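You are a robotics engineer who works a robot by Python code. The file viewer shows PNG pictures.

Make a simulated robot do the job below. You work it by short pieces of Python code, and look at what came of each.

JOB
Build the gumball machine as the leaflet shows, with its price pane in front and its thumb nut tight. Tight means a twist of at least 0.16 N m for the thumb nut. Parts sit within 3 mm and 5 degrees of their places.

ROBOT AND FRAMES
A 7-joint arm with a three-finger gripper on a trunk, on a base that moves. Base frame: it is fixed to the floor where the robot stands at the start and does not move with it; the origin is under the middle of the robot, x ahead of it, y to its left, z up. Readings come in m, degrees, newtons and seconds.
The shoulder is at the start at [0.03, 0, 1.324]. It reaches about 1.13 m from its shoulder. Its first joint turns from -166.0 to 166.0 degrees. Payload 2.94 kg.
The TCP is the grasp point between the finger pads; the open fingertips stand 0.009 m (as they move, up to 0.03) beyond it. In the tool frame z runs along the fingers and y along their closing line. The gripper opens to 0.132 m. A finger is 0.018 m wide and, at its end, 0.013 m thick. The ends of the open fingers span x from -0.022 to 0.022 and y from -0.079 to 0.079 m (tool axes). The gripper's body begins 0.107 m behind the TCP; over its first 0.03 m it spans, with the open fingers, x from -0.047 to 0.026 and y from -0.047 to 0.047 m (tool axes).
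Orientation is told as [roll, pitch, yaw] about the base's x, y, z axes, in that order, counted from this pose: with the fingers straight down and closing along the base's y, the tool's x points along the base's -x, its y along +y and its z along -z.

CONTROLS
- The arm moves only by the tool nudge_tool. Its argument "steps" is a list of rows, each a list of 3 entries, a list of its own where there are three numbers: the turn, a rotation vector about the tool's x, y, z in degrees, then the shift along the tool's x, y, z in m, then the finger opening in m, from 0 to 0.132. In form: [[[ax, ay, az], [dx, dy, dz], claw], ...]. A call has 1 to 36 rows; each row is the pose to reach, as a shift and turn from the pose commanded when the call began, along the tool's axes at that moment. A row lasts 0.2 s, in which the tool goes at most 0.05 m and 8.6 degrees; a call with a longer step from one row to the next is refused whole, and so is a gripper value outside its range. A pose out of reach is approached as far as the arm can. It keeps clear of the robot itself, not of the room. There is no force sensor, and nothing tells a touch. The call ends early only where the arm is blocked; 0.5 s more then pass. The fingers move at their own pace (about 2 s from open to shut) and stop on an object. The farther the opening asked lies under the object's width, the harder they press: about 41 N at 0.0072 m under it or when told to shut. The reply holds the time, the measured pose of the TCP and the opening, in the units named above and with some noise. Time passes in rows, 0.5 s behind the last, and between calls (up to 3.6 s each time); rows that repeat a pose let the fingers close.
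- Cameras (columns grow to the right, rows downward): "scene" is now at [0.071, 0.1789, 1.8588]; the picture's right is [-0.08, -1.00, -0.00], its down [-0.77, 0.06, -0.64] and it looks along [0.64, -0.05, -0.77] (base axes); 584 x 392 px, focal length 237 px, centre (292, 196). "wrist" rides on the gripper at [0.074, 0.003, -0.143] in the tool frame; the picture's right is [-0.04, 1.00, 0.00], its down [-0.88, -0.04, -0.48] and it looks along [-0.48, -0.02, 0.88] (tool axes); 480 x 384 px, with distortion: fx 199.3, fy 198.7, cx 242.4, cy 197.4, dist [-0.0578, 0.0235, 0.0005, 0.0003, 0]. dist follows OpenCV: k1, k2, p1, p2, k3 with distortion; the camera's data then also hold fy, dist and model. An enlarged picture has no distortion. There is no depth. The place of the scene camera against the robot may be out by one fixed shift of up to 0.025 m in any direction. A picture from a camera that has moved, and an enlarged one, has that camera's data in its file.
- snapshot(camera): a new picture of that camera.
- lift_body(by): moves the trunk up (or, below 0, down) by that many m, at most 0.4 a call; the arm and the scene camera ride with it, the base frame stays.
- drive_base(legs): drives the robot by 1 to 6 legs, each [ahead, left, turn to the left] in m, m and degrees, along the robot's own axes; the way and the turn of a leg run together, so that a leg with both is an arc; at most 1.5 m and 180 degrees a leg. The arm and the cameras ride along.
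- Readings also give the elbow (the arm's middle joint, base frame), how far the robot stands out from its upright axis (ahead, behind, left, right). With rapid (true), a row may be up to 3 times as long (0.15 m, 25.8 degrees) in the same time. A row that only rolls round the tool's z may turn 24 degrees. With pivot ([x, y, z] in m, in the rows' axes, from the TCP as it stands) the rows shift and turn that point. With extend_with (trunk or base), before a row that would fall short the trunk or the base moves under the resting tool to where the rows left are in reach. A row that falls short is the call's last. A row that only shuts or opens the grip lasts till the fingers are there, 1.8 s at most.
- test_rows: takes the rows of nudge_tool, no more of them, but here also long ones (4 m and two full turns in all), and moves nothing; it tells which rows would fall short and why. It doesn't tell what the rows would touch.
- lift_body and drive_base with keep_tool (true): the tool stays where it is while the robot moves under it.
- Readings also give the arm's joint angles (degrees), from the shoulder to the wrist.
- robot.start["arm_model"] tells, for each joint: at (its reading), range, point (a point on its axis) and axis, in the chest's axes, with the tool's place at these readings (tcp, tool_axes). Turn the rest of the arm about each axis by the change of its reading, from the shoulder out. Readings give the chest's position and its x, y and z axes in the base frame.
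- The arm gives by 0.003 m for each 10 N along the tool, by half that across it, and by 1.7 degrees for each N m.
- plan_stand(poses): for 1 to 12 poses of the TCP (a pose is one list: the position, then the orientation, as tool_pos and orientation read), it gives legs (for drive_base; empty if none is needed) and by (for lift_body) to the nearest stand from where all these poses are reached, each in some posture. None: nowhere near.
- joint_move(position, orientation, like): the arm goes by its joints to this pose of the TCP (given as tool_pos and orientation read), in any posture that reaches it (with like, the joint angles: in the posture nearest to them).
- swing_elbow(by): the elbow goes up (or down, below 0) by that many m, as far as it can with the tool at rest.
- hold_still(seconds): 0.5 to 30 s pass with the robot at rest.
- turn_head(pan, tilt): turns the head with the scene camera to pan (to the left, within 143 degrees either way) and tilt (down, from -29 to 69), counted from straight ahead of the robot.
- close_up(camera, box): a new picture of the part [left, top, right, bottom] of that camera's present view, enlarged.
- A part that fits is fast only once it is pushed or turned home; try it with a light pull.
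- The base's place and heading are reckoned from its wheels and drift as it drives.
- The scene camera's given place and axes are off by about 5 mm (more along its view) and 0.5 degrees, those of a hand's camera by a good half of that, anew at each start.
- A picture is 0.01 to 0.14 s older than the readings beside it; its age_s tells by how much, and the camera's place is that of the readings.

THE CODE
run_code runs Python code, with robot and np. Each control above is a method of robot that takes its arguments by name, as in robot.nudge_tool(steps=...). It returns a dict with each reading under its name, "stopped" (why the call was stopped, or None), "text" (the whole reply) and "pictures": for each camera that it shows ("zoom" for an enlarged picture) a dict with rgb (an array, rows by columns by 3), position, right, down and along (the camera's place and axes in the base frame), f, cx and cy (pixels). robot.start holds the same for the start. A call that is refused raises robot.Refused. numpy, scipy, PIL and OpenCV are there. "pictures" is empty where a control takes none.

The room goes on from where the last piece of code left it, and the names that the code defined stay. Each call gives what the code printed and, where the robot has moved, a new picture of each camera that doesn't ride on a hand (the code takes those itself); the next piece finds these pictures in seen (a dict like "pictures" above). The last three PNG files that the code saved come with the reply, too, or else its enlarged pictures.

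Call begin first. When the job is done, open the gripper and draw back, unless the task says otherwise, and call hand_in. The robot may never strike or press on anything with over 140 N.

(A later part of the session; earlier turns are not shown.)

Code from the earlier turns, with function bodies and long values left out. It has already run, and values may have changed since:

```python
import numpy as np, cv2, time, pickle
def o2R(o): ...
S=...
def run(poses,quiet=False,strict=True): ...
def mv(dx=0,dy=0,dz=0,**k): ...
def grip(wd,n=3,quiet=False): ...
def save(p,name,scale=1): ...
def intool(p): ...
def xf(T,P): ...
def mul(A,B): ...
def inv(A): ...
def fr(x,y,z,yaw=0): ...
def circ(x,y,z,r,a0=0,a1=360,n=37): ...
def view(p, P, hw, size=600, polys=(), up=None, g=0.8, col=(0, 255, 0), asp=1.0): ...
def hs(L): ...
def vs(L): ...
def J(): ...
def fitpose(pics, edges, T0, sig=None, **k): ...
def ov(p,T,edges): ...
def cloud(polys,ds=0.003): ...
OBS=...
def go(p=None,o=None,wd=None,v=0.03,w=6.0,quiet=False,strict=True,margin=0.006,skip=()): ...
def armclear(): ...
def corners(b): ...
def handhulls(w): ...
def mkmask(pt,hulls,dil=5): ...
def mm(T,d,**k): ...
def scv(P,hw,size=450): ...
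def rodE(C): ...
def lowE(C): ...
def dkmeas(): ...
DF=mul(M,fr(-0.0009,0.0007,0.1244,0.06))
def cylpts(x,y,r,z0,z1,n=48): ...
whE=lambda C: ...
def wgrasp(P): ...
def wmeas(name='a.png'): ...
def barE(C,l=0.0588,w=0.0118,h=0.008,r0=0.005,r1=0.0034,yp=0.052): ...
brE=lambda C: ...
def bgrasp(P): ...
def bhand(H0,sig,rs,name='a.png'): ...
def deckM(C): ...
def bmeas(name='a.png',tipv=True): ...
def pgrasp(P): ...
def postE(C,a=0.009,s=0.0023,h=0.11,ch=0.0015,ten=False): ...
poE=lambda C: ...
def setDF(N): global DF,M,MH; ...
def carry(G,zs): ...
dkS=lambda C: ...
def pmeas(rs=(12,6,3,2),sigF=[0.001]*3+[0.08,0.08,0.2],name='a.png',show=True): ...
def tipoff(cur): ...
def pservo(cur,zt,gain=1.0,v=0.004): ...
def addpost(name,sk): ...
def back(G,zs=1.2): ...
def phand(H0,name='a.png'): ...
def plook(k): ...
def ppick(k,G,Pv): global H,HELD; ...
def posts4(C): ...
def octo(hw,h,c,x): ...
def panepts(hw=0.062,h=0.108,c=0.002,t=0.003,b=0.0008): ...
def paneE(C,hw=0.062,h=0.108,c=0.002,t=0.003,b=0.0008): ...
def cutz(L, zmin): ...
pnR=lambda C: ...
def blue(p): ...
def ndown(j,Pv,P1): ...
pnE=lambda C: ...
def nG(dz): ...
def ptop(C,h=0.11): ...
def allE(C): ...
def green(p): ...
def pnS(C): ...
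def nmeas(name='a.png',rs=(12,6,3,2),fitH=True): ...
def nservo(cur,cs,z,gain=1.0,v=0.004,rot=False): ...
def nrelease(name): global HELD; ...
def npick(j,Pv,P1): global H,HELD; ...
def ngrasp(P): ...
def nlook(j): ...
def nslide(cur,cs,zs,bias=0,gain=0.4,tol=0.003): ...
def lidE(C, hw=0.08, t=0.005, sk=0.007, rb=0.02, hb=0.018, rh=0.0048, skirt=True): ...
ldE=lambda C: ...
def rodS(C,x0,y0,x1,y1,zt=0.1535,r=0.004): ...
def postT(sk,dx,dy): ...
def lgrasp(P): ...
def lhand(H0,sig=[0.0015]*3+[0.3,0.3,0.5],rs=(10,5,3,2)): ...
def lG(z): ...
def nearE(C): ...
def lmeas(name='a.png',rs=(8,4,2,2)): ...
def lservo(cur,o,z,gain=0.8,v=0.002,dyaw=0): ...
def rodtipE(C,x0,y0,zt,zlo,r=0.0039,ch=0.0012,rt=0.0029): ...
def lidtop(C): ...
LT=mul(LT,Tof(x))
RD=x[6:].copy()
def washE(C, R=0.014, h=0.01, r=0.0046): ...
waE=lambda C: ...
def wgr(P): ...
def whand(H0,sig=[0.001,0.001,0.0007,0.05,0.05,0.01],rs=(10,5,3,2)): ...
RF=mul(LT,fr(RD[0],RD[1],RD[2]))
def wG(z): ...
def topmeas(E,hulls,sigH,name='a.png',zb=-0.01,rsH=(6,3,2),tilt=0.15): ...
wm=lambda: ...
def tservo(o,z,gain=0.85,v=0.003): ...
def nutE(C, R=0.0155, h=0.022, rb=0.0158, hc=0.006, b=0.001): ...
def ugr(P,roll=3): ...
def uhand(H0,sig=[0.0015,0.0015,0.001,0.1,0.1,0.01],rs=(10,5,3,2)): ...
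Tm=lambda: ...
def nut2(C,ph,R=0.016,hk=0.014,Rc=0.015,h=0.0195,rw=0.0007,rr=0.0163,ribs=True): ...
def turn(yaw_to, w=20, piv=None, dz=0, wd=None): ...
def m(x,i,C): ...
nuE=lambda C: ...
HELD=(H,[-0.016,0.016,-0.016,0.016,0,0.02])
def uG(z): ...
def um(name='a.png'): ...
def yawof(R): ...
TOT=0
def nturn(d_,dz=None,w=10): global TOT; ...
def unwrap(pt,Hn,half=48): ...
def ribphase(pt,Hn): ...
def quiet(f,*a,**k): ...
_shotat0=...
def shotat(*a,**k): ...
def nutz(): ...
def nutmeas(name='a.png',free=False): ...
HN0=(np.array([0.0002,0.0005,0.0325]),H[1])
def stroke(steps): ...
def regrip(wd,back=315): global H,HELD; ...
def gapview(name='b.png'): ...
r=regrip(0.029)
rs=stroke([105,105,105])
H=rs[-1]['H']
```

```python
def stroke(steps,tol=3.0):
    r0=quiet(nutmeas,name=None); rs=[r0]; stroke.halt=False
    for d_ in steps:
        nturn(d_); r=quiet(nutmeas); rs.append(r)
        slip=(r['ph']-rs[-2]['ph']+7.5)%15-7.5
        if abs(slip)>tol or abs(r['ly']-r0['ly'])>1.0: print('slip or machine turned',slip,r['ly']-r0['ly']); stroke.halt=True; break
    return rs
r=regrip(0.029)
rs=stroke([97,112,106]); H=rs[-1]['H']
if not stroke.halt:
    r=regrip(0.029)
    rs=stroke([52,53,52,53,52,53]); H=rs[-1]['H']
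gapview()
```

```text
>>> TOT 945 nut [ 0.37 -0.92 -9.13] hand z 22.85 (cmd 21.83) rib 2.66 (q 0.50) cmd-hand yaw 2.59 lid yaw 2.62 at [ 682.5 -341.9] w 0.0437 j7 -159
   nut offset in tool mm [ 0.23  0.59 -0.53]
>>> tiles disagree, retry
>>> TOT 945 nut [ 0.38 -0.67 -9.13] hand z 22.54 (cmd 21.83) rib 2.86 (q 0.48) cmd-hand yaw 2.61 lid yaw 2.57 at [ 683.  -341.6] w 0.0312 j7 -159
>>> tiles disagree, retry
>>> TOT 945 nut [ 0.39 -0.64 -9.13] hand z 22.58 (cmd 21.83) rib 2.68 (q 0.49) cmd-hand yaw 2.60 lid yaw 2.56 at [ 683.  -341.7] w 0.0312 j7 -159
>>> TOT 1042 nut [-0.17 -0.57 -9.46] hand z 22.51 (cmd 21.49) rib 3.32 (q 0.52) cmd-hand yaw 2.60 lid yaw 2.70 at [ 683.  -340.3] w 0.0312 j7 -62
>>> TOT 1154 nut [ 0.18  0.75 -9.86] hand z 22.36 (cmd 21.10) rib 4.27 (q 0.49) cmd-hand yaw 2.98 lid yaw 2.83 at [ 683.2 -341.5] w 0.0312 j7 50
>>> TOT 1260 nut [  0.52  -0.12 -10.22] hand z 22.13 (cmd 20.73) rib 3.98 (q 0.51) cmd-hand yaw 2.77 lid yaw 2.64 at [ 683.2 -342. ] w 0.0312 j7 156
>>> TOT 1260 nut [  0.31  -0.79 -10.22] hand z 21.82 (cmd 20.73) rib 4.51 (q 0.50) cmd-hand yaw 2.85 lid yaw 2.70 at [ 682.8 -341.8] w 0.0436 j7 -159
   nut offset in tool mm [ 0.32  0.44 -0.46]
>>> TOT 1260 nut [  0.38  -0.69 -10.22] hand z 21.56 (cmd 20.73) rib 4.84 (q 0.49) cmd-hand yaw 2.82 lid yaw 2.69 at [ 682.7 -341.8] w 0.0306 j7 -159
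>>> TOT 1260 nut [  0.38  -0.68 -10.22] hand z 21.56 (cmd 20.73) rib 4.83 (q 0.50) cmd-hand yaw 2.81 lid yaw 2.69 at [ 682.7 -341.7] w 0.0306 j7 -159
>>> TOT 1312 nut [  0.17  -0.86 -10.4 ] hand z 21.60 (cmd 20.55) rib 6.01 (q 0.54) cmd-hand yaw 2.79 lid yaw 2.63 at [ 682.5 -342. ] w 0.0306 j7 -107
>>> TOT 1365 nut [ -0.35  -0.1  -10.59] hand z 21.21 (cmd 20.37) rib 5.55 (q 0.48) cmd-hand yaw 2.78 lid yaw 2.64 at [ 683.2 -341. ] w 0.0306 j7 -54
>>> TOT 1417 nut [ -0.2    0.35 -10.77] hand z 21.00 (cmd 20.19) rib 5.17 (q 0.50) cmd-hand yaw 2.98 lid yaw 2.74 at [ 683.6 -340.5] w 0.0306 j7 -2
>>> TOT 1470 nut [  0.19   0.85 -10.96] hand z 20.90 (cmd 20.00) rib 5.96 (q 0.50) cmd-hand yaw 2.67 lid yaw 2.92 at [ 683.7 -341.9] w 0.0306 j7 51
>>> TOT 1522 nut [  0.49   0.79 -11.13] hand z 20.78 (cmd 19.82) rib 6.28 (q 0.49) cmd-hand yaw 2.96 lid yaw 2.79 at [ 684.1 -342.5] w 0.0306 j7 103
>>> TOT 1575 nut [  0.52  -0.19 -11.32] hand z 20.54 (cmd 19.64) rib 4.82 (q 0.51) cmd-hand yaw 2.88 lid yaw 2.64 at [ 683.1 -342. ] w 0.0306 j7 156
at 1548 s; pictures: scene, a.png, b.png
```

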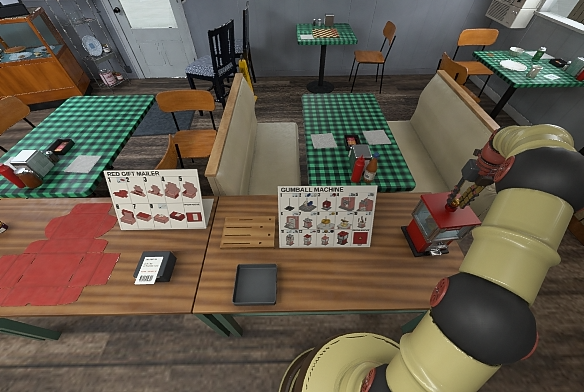

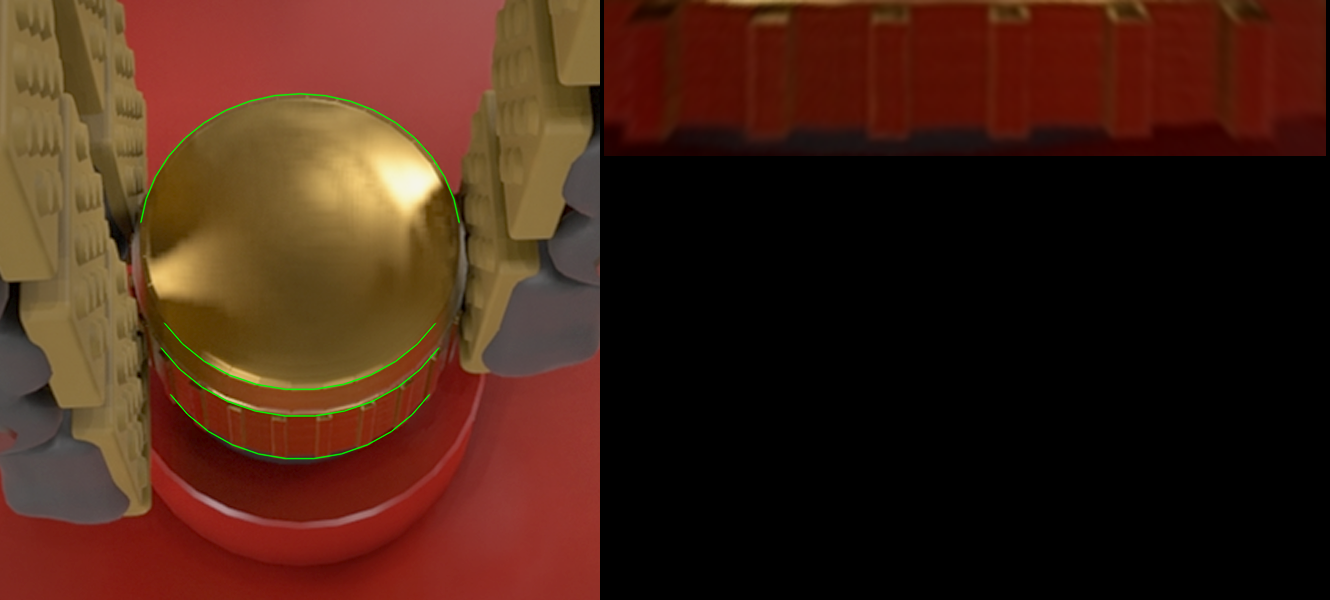

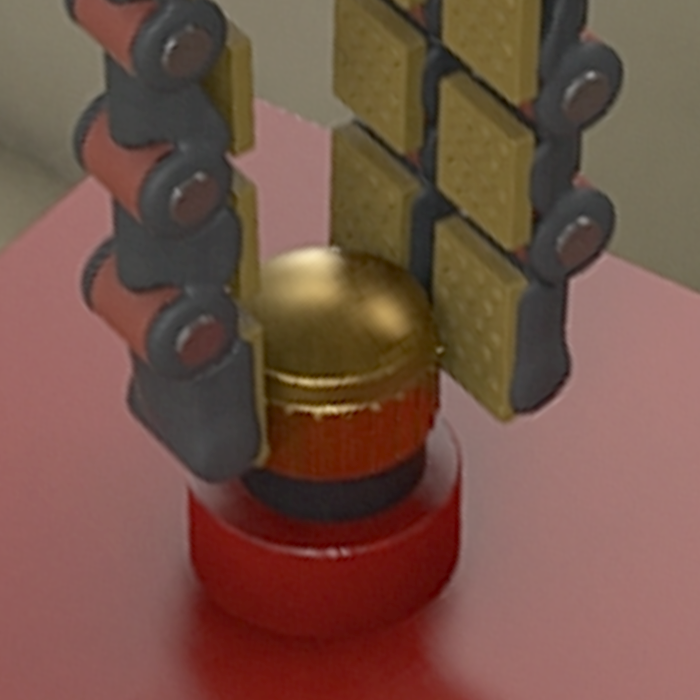

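```python
r=regrip(0.029)
rs=stroke([22]*14,tol=2.5); H=rs[-1]['H']
```

```text
>>> TOT 1575 nut [  0.33  -0.62 -11.32] hand z 20.70 (cmd 19.64) rib 5.54 (q 0.49) cmd-hand yaw 2.77 lid yaw 2.63 at [ 682.8 -341.4] w 0.0445 j7 -159
   nut offset in tool mm [ 0.75  0.1  -0.48]
>>> TOT 1575 nut [  0.32  -0.57 -11.32] hand z 20.52 (cmd 19.98) rib 5.59 (q 0.49) cmd-hand yaw 2.88 lid yaw 2.73 at [ 682.9 -341.5] w 0.0445 j7 -159
   nut offset in tool mm [ 0.71  0.11 -0.66]
>>> TOT 1575 nut [  0.38  -0.66 -11.32] hand z 21.61 (cmd 20.44) rib 5.61 (q 0.49) cmd-hand yaw 2.77 lid yaw 2.65 at [ 683.1 -341.3] w 0.0445 j7 -159
   nut offset in tool mm [-0.48 -0.18  0.44]
>>> TOT 1575 nut [  0.39  -0.65 -11.33] hand z 21.40 (cmd 20.44) rib 5.37 (q 0.50) cmd-hand yaw 2.70 lid yaw 2.66 at [ 683.1 -341.3] w 0.0314 j7 -159
>>> TOT 1575 nut [  0.39  -0.65 -11.33] hand z 21.40 (cmd 20.44) rib 5.33 (q 0.50) cmd-hand yaw 2.70 lid yaw 2.67 at [ 683.1 -341.3] w 0.0314 j7 -159
>>> TOT 1597 nut [  0.26  -0.67 -11.4 ] hand z 21.15 (cmd 20.36) rib 5.52 (q 0.50) cmd-hand yaw 2.83 lid yaw 2.72 at [ 682.7 -341.1] w 0.0314 j7 -137
>>> TOT 1619 nut [  0.15  -0.76 -11.47] hand z 21.36 (cmd 20.29) rib 4.84 (q 0.50) cmd-hand yaw 2.82 lid yaw 2.69 at [ 682.  -340.8] w 0.0314 j7 -115
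>>> TOT 1641 nut [  0.18  -0.73 -11.54] hand z 21.47 (cmd 20.21) rib 4.31 (q 0.50) cmd-hand yaw 2.57 lid yaw 2.69 at [ 683.  -340.7] w 0.0314 j7 -93
>>> TOT 1663 nut [  0.03  -0.45 -11.62] hand z 21.39 (cmd 20.14) rib 11.93 (q 0.49) cmd-hand yaw 2.84 lid yaw 2.63 at [ 683.  -340.5] w 0.0308 j7 -71
slip or machine turned -7.377773486895251 -0.032810778010395225
at 1571 s; pictures: scene, a.png
```

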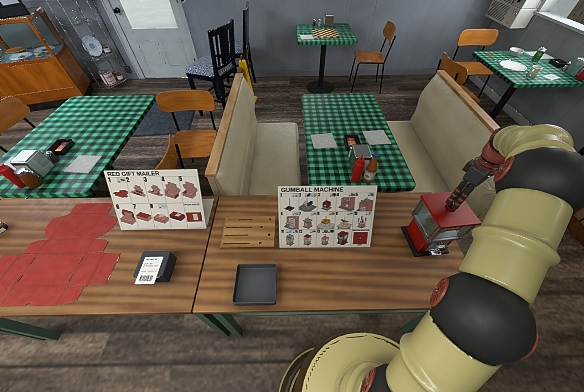

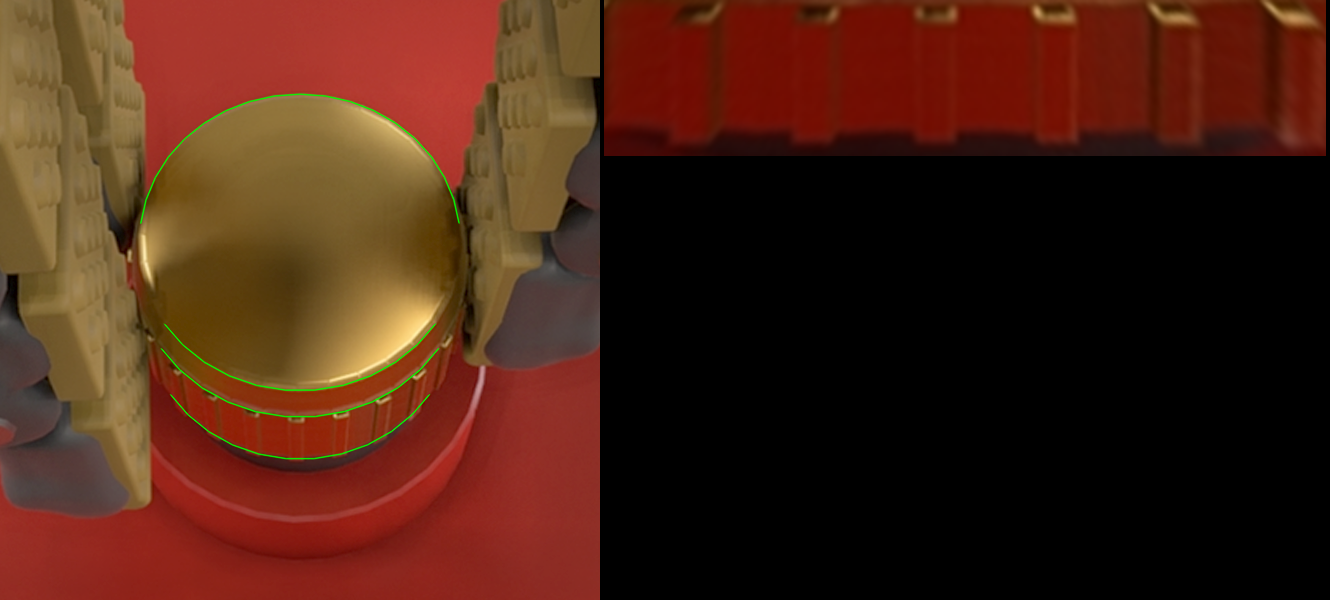

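```python
TOT-=7
NA=[]
def nutang(r): return (r['ph']+r['hy'])%15     # rib angle relative to the lid, modulo 15
def nstep(d_):
    global TOT,H
    ra=nstep.last; nturn(d_,w=2); TOT-=d_; r=quiet(nutmeas); H=r['H']
    adv=(nutang(ra)-nutang(r)+3)%15-3; TOT+=adv; nstep.last=r
    print('    hand %+.1f deg, nut advanced %.2f deg'%(d_,adv)); return r,adv
def springback():
    ra=[quiet(nutmeas,name=None) for _ in range(1)]; grip(0.040,5,quiet=True); rb=[quiet(nutmeas) for _ in range(1)]
    d=np.mean([r['hy'] for r in ra])-np.mean([r['hy'] for r in rb]); print('    spring-back %.3f deg -> %.3f N m'%(d,d/1.7)); nstep.last=rb[-1]; return d/1.7
nstep.last=rs[-1]
nstep(6); nstep(6)
springback()
```

```text
>>> TOT 1656 nut [  0.02  -0.5  -11.6 ] hand z 21.37 (cmd 20.11) rib 2.61 (q 0.50) cmd-hand yaw 2.48 lid yaw 2.70 at [ 682.8 -341.1] w 0.0308 j7 -65
    hand +6.0 deg, nut advanced -0.05 deg
>>> TOT 1655 nut [ -0.16  -0.29 -11.6 ] hand z 21.13 (cmd 20.09) rib 8.37 (q 0.49) cmd-hand yaw 2.55 lid yaw 2.71 at [ 683.4 -341.7] w 0.0310 j7 -59
    hand +6.0 deg, nut advanced 0.31 deg
>>> TOT 1656 nut [ -0.18  -0.25 -11.6 ] hand z 21.11 (cmd 20.09) rib 8.45 (q 0.49) cmd-hand yaw 2.56 lid yaw 2.67 at [ 683.4 -341.8] w 0.0310 j7 -59
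>>> TOT 1656 nut [ -0.18  -0.19 -11.6 ] hand z 21.05 (cmd 20.09) rib 8.32 (q 0.49) cmd-hand yaw 2.57 lid yaw 2.68 at [ 683.3 -341.8] w 0.0397 j7 -59
    spring-back 0.012 deg -> 0.007 N m
at 1579 s; pictures: scene, a.png
```

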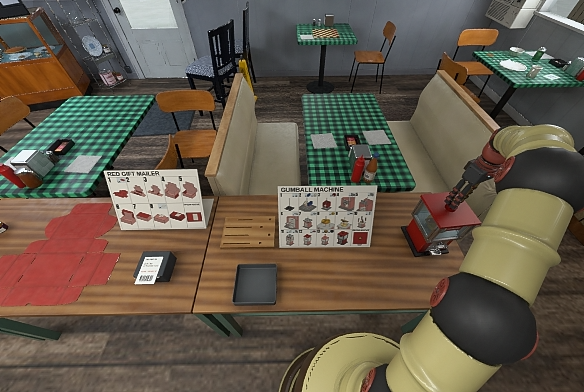

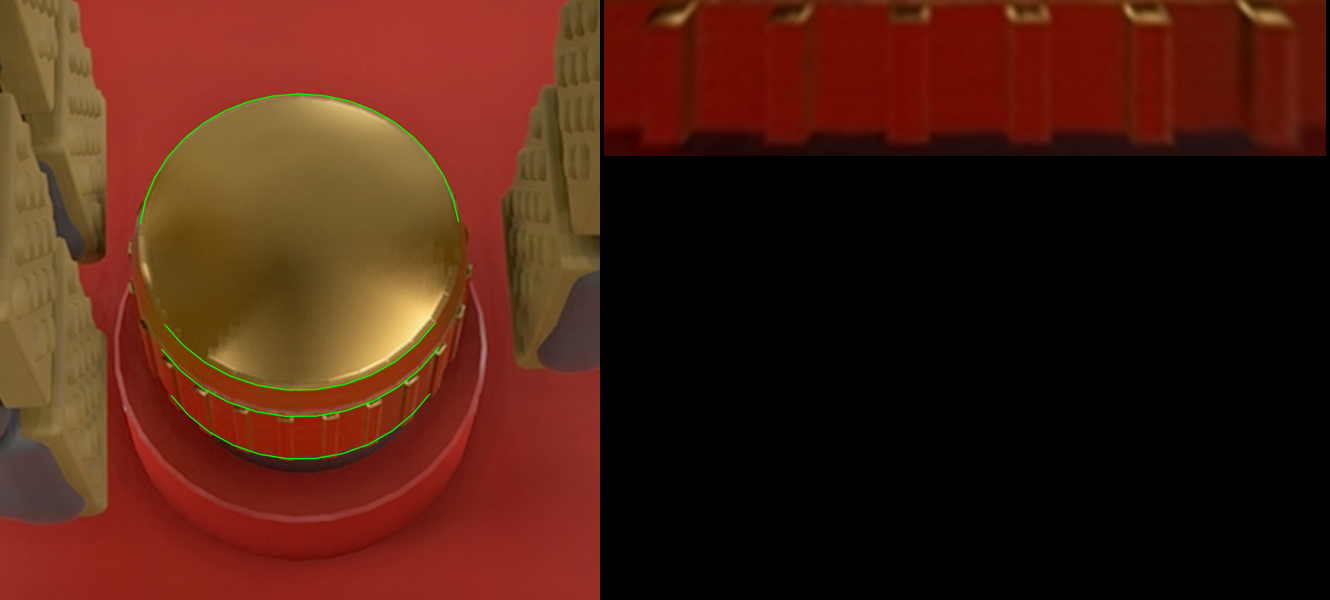

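```python
grip(0.0275,5,quiet=True); nstep.last=quiet(nutmeas); H=nstep.last['H']
for i in range(4):
    r,adv=nstep(6)
    if adv<1.0 or abs(r['ly']-2.7)>0.8: break
springback()
```

```text
>>> TOT 1656 nut [ -0.21  -0.37 -11.6 ] hand z 20.89 (cmd 20.09) rib 8.33 (q 0.48) cmd-hand yaw 2.64 lid yaw 2.74 at [ 682.3 -340.4] w 0.0313 j7 -59
>>> TOT 1656 nut [ -0.25  -0.19 -11.6 ] hand z 20.92 (cmd 20.07) rib 13.95 (q 0.49) cmd-hand yaw 2.24 lid yaw 2.51 at [ 683.7 -341.5] w 0.0313 j7 -53
    hand +6.0 deg, nut advanced -0.03 deg
>>> TOT 1656 nut [ -0.25  -0.23 -11.6 ] hand z 20.95 (cmd 20.07) rib 13.92 (q 0.47) cmd-hand yaw 2.43 lid yaw 2.69 at [ 683.5 -341.3] w 0.0313 j7 -53
>>> TOT 1656 nut [ -0.28  -0.17 -11.59] hand z 21.44 (cmd 20.07) rib 14.16 (q 0.48) cmd-hand yaw 2.92 lid yaw 2.69 at [ 682.8 -340.8] w 0.0396 j7 -53
    spring-back 0.489 deg -> 0.288 N m
at 1587 s; pictures: scene, a.png
```

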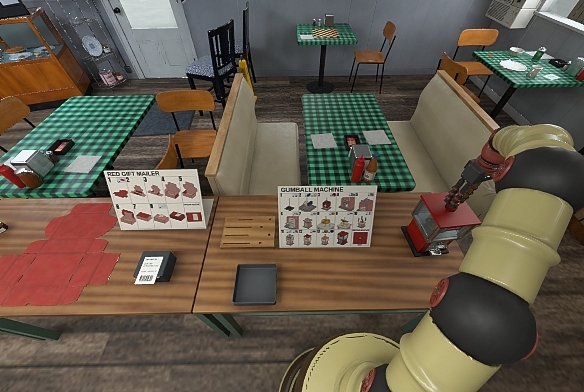

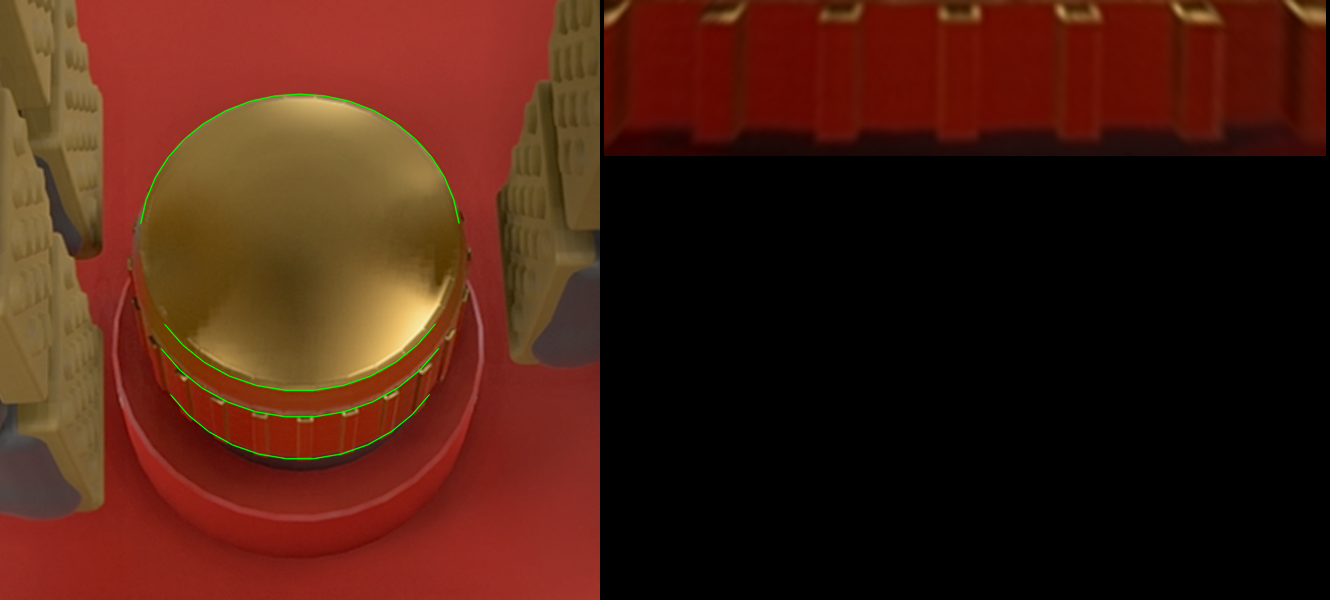

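```python
SB=[]; a0=nutang(nstep.last)
for k in range(3):
    grip(0.027,5,quiet=True); nstep.last=quiet(nutmeas); H=nstep.last['H']; y0=(nstep.last['cy']-nstep.last['hy']+180)%360-180
    r,adv=nstep(4)
    if adv>1.0: r,adv=nstep(4)
    y1=(r['cy']-r['hy']+180)%360-180
    grip(0.040,5,quiet=True); rb=quiet(nutmeas); y2=(rb['cy']-rb['hy']+180)%360-180
    SB.append((y0-y1,y2-y1)); print('   wind-up %.2f deg, spring-back %.2f deg -> %.2f N m; nut total advance %.2f'%(y0-y1,y2-y1,(y2-y1)/1.7,(a0-nutang(rb)+3)%15-3))
    if abs(rb['ly']-2.7)>1.5: break
```

```text
>>> TOT 1656 nut [ -0.31  -0.19 -11.6 ] hand z 21.34 (cmd 20.07) rib 14.37 (q 0.47) cmd-hand yaw 2.86 lid yaw 2.66 at [ 683.2 -340.8] w 0.0313 j7 -53
>>> tiles disagree, retry
>>> TOT 1656 nut [ -0.29  -0.13 -11.6 ] hand z 21.22 (cmd 20.06) rib 2.79 (q 0.49) cmd-hand yaw 2.61 lid yaw 2.59 at [ 683.4 -341. ] w 0.0310 j7 -49
    hand +4.0 deg, nut advanced 0.33 deg
>>> TOT 1656 nut [ -0.29  -0.13 -11.6 ] hand z 21.30 (cmd 20.06) rib 2.76 (q 0.51) cmd-hand yaw 2.61 lid yaw 2.60 at [ 683.4 -340.9] w 0.0401 j7 -49
   wind-up 0.25 deg, spring-back 0.00 deg -> 0.00 N m; nut total advance 0.09
>>> TOT 1656 nut [ -0.29  -0.09 -11.6 ] hand z 21.08 (cmd 20.06) rib 2.77 (q 0.50) cmd-hand yaw 2.60 lid yaw 2.64 at [ 683.4 -341. ] w 0.0307 j7 -49
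>>> TOT 1656 nut [ -0.28  -0.02 -11.6 ] hand z 21.00 (cmd 20.05) rib 6.51 (q 0.50) cmd-hand yaw 2.37 lid yaw 2.63 at [ 683.4 -341. ] w 0.0307 j7 -45
    hand +4.0 deg, nut advanced 0.03 deg
>>> TOT 1656 nut [ -0.33  -0.05 -11.6 ] hand z 20.69 (cmd 20.05) rib 6.88 (q 0.51) cmd-hand yaw 2.90 lid yaw 2.62 at [ 682.6 -341.2] w 0.0401 j7 -45
   wind-up 0.23 deg, spring-back 0.53 deg -> 0.31 N m; nut total advance 0.26
>>> TOT 1656 nut [ -0.2   -0.06 -11.6 ] hand z 20.58 (cmd 20.05) rib 7.31 (q 0.52) cmd-hand yaw 3.03 lid yaw 2.60 at [ 683.2 -341.5] w 0.0312 j7 -45
>>> TOT 1656 nut [ -0.33   0.13 -11.6 ] hand z 20.47 (cmd 20.03) rib 10.64 (q 0.52) cmd-hand yaw 2.54 lid yaw 2.58 at [ 683.7 -340.7] w 0.0308 j7 -42
    hand +4.0 deg, nut advanced 0.18 deg
>>> TOT 1656 nut [ -0.36  -0.06 -11.6 ] hand z 21.36 (cmd 20.03) rib 10.45 (q 0.51) cmd-hand yaw 2.55 lid yaw 2.63 at [ 683.2 -340.5] w 0.0402 j7 -41
   wind-up 0.49 deg, spring-back 0.01 deg -> 0.01 N m; nut total advance 0.33
at 1613 s; pictures: scene, a.png
```

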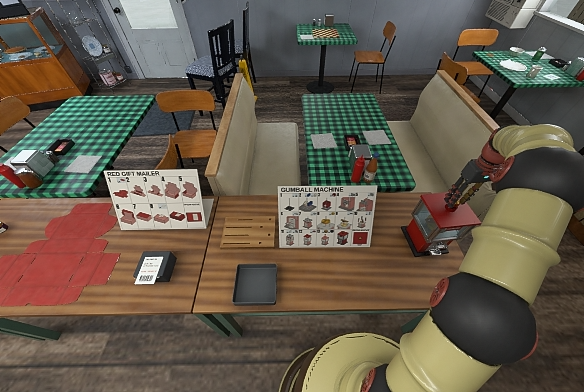

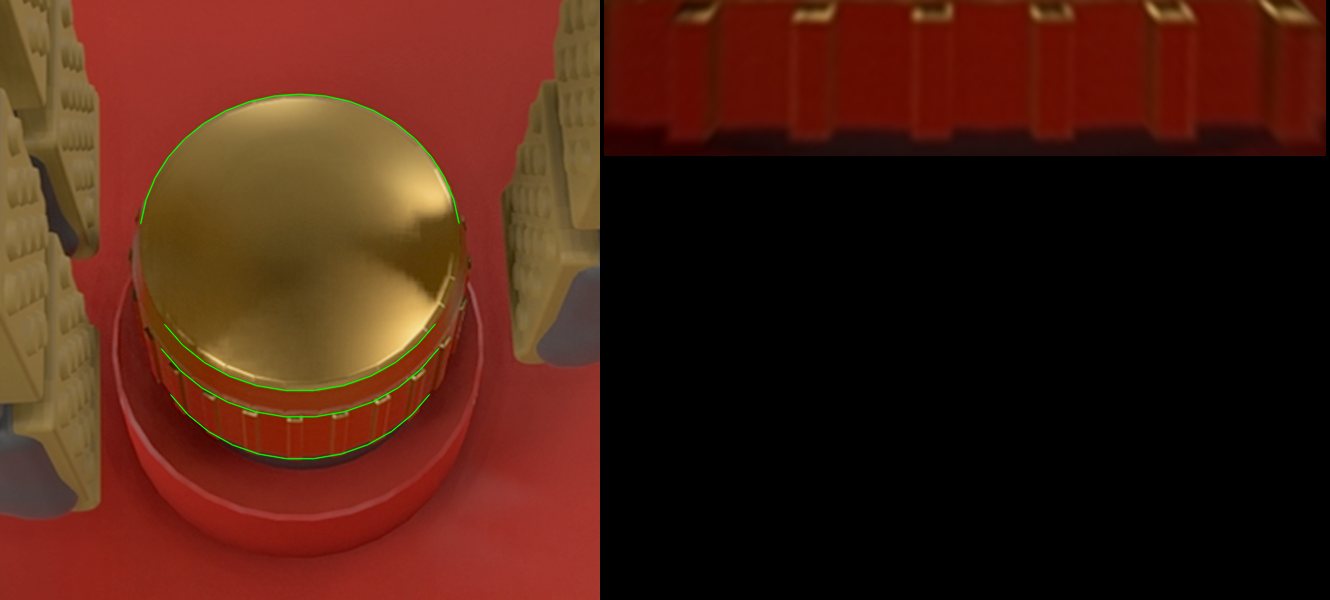

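```python
grip(0.0245,5,quiet=True); nstep.last=quiet(nutmeas); H=nstep.last['H']; ly0=2.65; WU=[]
for i in range(7):
    r,adv=nstep(4)
    y1=(r['cy']-r['hy']+180)%360-180-(r['ly']-2.65 if abs(r['ly']-2.65)>0.3 else 0); wu=2.77-y1; WU.append(wu)
    print('    wind-up %.2f deg = %.2f N m, nut total advance %.2f'%(wu,wu/1.7,(a0-nutang(r)+3)%15-3))
    if wu>0.85 or abs(r['ly']-ly0)>1.0: break
```

```text
>>> TOT 1656 nut [ -0.41   0.05 -11.6 ] hand z 21.19 (cmd 20.03) rib 10.69 (q 0.50) cmd-hand yaw 2.59 lid yaw 2.71 at [ 683.  -340.6] w 0.0306 j7 -41
>>> TOT 1656 nut [ -0.33   0.08 -11.6 ] hand z 21.16 (cmd 20.02) rib 13.70 (q 0.50) cmd-hand yaw 2.00 lid yaw 2.68 at [ 683.3 -340.3] w 0.0306 j7 -38
    hand +4.0 deg, nut advanced 0.39 deg
    wind-up 0.77 deg = 0.45 N m, nut total advance 0.54
>>> TOT 1657 nut [ -0.28   0.12 -11.61] hand z 21.06 (cmd 20.00) rib 2.97 (q 0.54) cmd-hand yaw 2.26 lid yaw 2.63 at [ 683.5 -341. ] w 0.0306 j7 -34
    hand +4.0 deg, nut advanced -0.01 deg
    wind-up 0.51 deg = 0.30 N m, nut total advance 0.53
>>> TOT 1657 nut [ -0.23   0.12 -11.61] hand z 20.97 (cmd 19.99) rib 6.91 (q 0.51) cmd-hand yaw 2.27 lid yaw 2.57 at [ 683.4 -340.5] w 0.0306 j7 -30
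    hand +4.0 deg, nut advanced 0.07 deg
    wind-up 0.50 deg = 0.30 N m, nut total advance 0.60
>>> TOT 1657 nut [ -0.37   0.09 -11.61] hand z 20.86 (cmd 19.98) rib 10.86 (q 0.53) cmd-hand yaw 2.21 lid yaw 2.64 at [ 684.  -340.5] w 0.0306 j7 -25
    hand +4.0 deg, nut advanced -0.00 deg
    wind-up 0.56 deg = 0.33 N m, nut total advance 0.60
>>> TOT 1657 nut [ -0.32   0.13 -11.61] hand z 20.81 (cmd 19.96) rib 0.07 (q 0.51) cmd-hand yaw 2.39 lid yaw 2.64 at [ 683.8 -340.2] w 0.0311 j7 -21
    hand +4.0 deg, nut advanced -0.03 deg
    wind-up 0.38 deg = 0.22 N m, nut total advance 0.56
>>> TOT 1657 nut [ -0.32   0.11 -11.6 ] hand z 20.78 (cmd 19.95) rib 3.60 (q 0.53) cmd-hand yaw 1.95 lid yaw 2.64 at [ 683.7 -339.9] w 0.0309 j7 -17
    hand +4.0 deg, nut advanced 0.03 deg
    wind-up 0.82 deg = 0.48 N m, nut total advance 0.59
>>> TOT 1657 nut [ -0.31   0.14 -11.6 ] hand z 20.73 (cmd 19.93) rib 7.82 (q 0.53) cmd-hand yaw 2.06 lid yaw 2.63 at [ 683.5 -340.2] w 0.0309 j7 -13
    hand +4.0 deg, nut advanced -0.10 deg
    wind-up 0.71 deg = 0.41 N m, nut total advance 0.49
at 1627 s; pictures: scene, a.png
```

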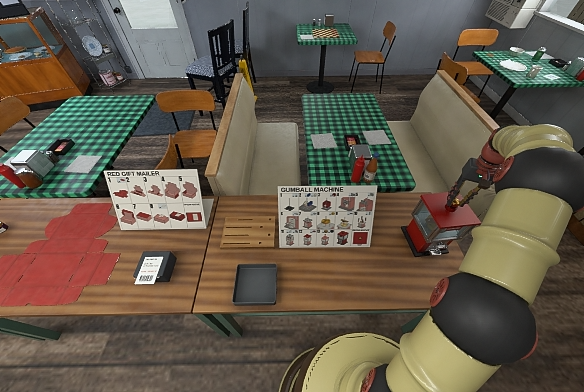

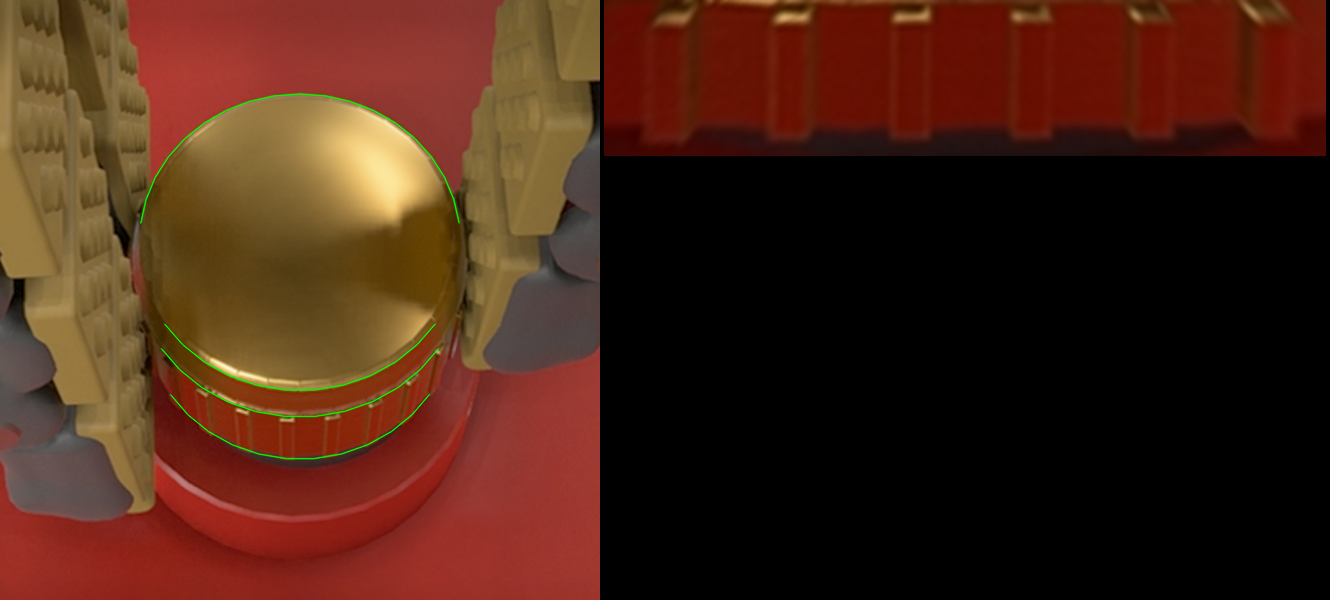

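```python
print('mean wind-up',np.mean(WU),np.std(WU)/np.sqrt(len(WU)))
hz0=r['hz']
mm(LT,[0,0,2.8],v=0.001,quiet=True); r=quiet(nutmeas); print('pull: hand rose %.2f of 2.8 mm'%(r['hz']-hz0))
mm(LT,[0,0,-2.0],v=0.001,quiet=True)
grip(0.044,5,quiet=True); B0=[]
for i in range(5):
    r=quiet(nutmeas); B0.append((r['cy']-r['hy']+180)%360-180)
    if i<4: piv=S.p+S.R@r['H'][0]; run(turn(-4,w=2,piv=piv),quiet=True)
print('free baseline',np.round(B0,2),np.mean(B0),'-> torque %.2f N m'%((np.mean(B0)-(2.77-np.mean(WU)))/1.7),'nut total advance',(a0-nutang(r)+3)%15-3)
```

```text
mean wind-up 0.6046245285393448 0.05641656796282955
>>> TOT 1657 nut [ -0.24   0.19 -11.6 ] hand z 20.76 (cmd 22.73) rib 8.04 (q 0.51) cmd-hand yaw 2.28 lid yaw 2.68 at [ 683.6 -340.2] w 0.0309 j7 -13
pull: hand rose 0.03 of 2.8 mm
>>> TOT 1657 nut [ -0.23   0.21 -11.6 ] hand z 22.65 (cmd 20.73) rib 8.67 (q 0.52) cmd-hand yaw 2.82 lid yaw 2.57 at [ 683.7 -341.3] w 0.0442 j7 -13
>>> TOT 1657 nut [ -0.24   0.28 -11.6 ] hand z 21.22 (cmd 20.73) rib 12.92 (q 0.51) cmd-hand yaw 2.78 lid yaw 2.65 at [ 683.5 -340.7] w 0.0442 j7 -9
>>> TOT 1657 nut [ -0.16   0.19 -11.6 ] hand z 22.37 (cmd 20.73) rib 1.62 (q 0.51) cmd-hand yaw 2.73 lid yaw 2.61 at [ 683.1 -341.3] w 0.0442 j7 -5
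>>> TOT 1657 nut [ -0.09   0.25 -11.6 ] hand z 21.87 (cmd 20.73) rib 5.64 (q 0.50) cmd-hand yaw 2.60 lid yaw 2.71 at [ 683.2 -340.6] w 0.0442 j7 -1
>>> TOT 1657 nut [ -0.07   0.36 -11.6 ] hand z 21.78 (cmd 20.73) rib 9.97 (q 0.52) cmd-hand yaw 2.71 lid yaw 2.74 at [ 683.2 -340.4] w 0.0442 j7 3
free baseline [2.82 2.78 2.73 2.6  2.71] 2.7271854817950496 -> torque 0.33 N m nut total advance -0.02088718891996777
at 1639 s; pictures: scene, a.png
```

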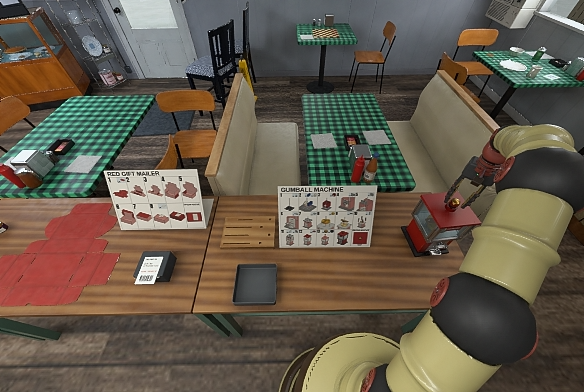

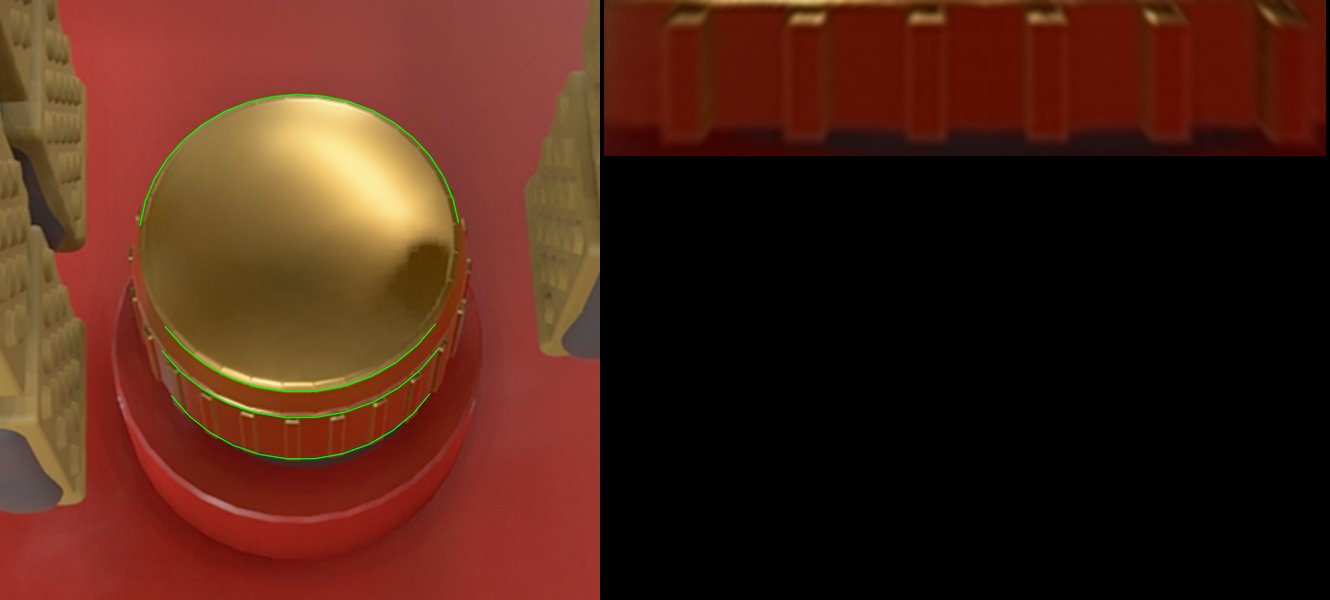

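```python
HELD=None
OBS['m_nut']=(xf(RF,cloud([circ(0,0,-0.011,0.0163),circ(0,0,0.0075,0.015)])),0.0)
mv(dz=0.05,v=0.01,margin=0.001); grip(0.12,4)
go(xf(DF,[-0.06,0.01,0.24]),DF[1]@o2R([0,-10,-15]),quiet=True); J()
go(xf(DF,[-0.16,0.03,0.22]),DF[1]@o2R([0,-30,-10]),quiet=True); J()
go(xf(DF,[-0.125,0.022,0.135]),DF[1]@o2R([0,-60,-10]),w=4); armclear()
p=shotat(xf(DF,corners([-0.08,0.08,-0.08,0.08,0.09,0.17])),0.005,k=5.75); pG=p
print(xf(inv(DF),p['position']))
save(vs([view(p,xf(DF,[0,0,0.14]),0.045,1100,up=[0,0,1],g=0.7,asp=0.62)['im'],view(p,xf(DF,[-0.06,0,0.115]),0.1,1100,up=[0,0,1],asp=0.45)['im']]),'a.png')
go(xf(DF,[-0.19,0.035,0.04]),DF[1]@o2R([0,-50,-10]),w=4); armclear()
p=shotat(xf(DF,corners([-0.09,0.08,-0.08,0.08,-0.14,0.17])),0.005,k=4); pH=p
save(view(p,xf(DF,[-0.05,0,0.01]),0.14,850,up=[0,0,1],asp=1.35)['im'],'b.png')
```

```text
pos [0.6829, -0.3427, 1.1483] ori [0.1, 0.0, -44.0] w 0.0442 err [0.5 3.2 2.1] [ 0.1 -0.1 -0. ] 
 pos [0.6821, -0.3421, 1.1484] ori [0.0, 0.1, -44.0] w 0.1201 err [-0.3  3.8  2.2] [ 0.1  0.1 -0. ] 
[46.3, 18.3, 24.0, 76.8, 6.8, 52.2, -36.9] [0.3039, -0.0417, 1.5925]
[60.1, -0.7, 38.2, 94.1, 42.2, 36.4, -84.0] [0.2149, -0.0044, 1.6193]
 pos [0.5562, -0.3205, 1.0562] ori [0.0, -60.2, -7.3] w 0.1201 err [-0.3  4.3  0.9] [-0.  -0.2  0. ] 
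  arm clear {} joints [66.1, -2.8, 69.6, 80.6, 99.2, 48.5, -142.3] chest z 1.2431
[-0.2785  0.0563  0.1462]
 pos [0.4914, -0.31, 0.96] ori [0.3, -50.1, -7.4] w 0.1201 err [ 0.5  4.9 -0.3] [ 0.2 -0.1  0.1] 
  arm clear {} joints [70.2, 1.3, 72.9, 80.1, 93.8, 43.0, -145.6] chest z 1.2431
at 1651 s; pictures: scene, a.png, b.png
```

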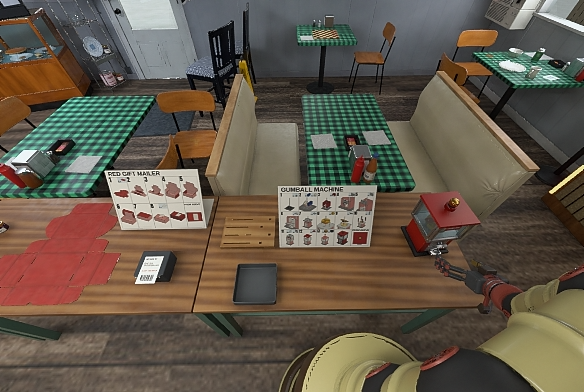

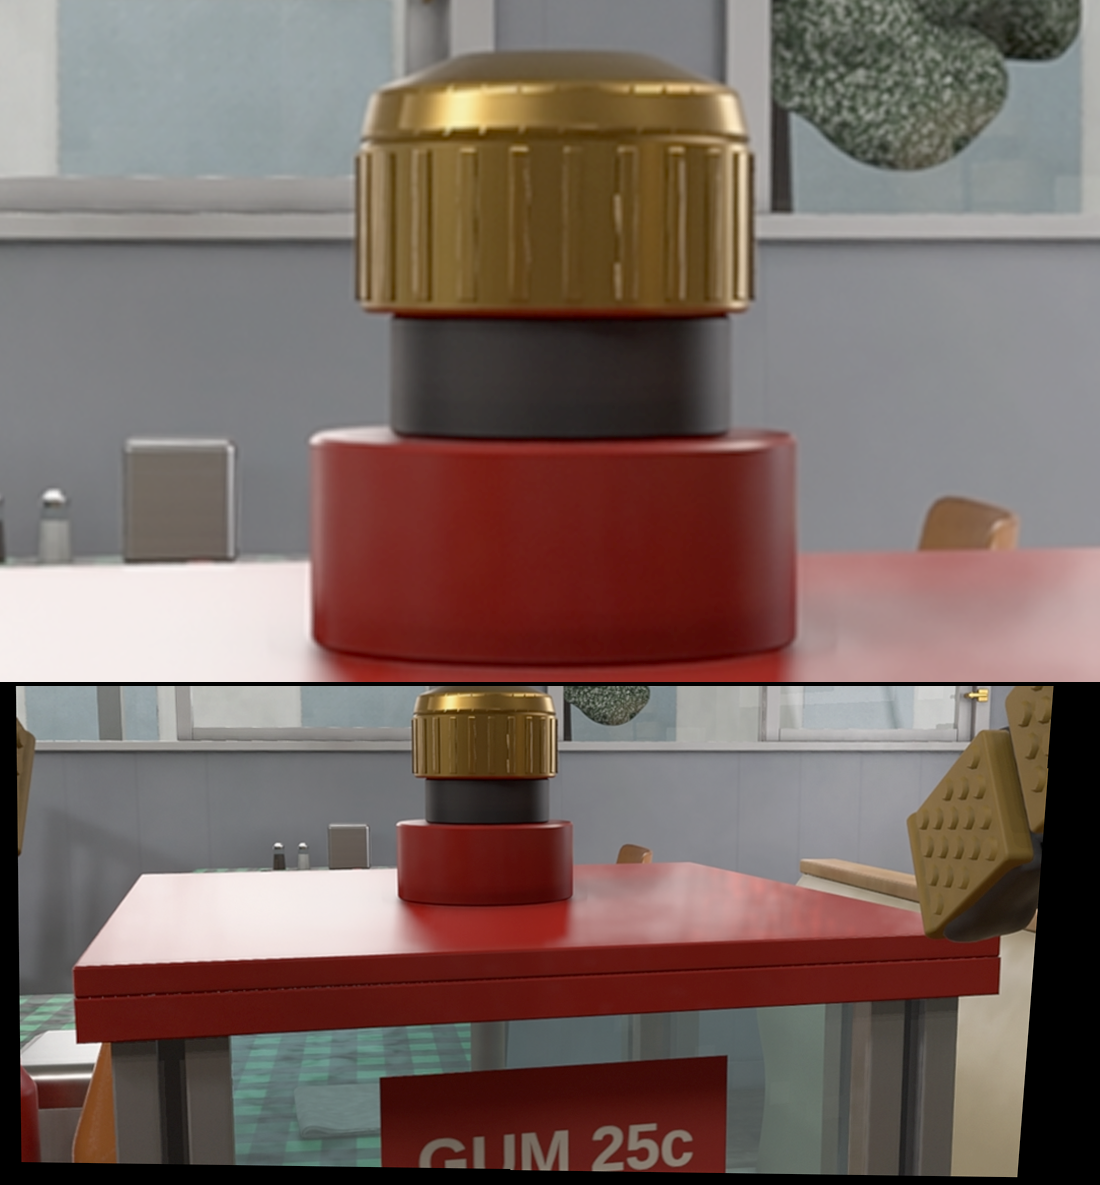

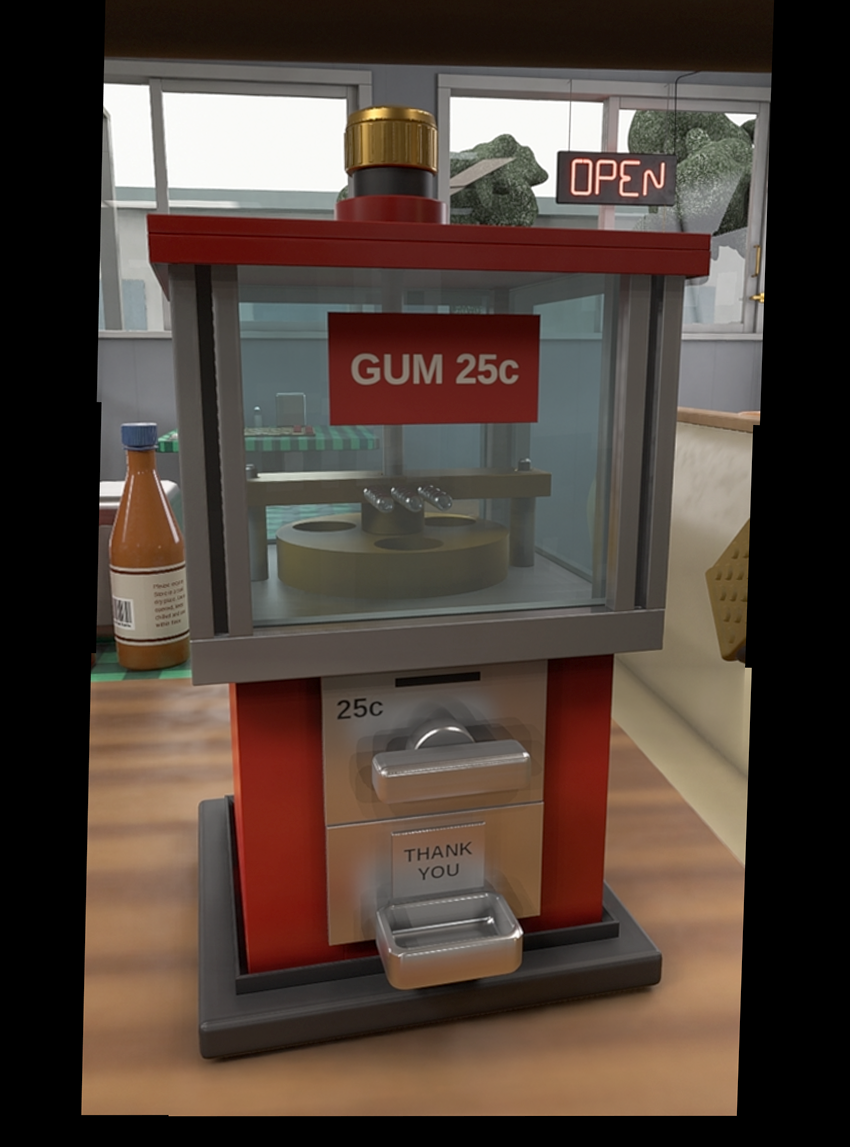

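```python
go(xf(DF,[-0.19,0.035,0.2]),DF[1]@o2R([0,-30,-10]),quiet=True); J()
go([0.50,-0.12,1.2],[0,-10,-10],quiet=True); grip(0.132,3); armclear()
s=robot.snapshot(camera='scene')['pictures']['scene']; s0_=robot.start['pictures']['scene']
save(vs([cv2.resize(s0_['rgb'][120:340,0:584],None,fx=2.2,fy=2.2,interpolation=cv2.INTER_CUBIC),cv2.resize(s['rgb'][120:340,0:584],None,fx=2.2,fy=2.2,interpolation=cv2.INTER_CUBIC)]),'a.png')
t=scv(xf(DF,[0,0,0.02]),0.22,800); save(t['im'] if isinstance(t,dict) else t,'b.png')
```

```text
[62.9, -2.1, 39.8, 97.5, 45.6, 35.0, -91.0] [0.2028, -0.0082, 1.6197]
 pos [0.4999, -0.1153, 1.201] ori [-0.2, -10.2, -9.8] w 0.1318 err [-0.1  4.7  1. ] [-0.2 -0.2  0.2] 
  arm clear {} joints [37.8, -12.8, 26.2, 111.8, 6.3, 45.8, -31.2] chest z 1.2418
at 1658 s; pictures: scene, a.png, b.png
```

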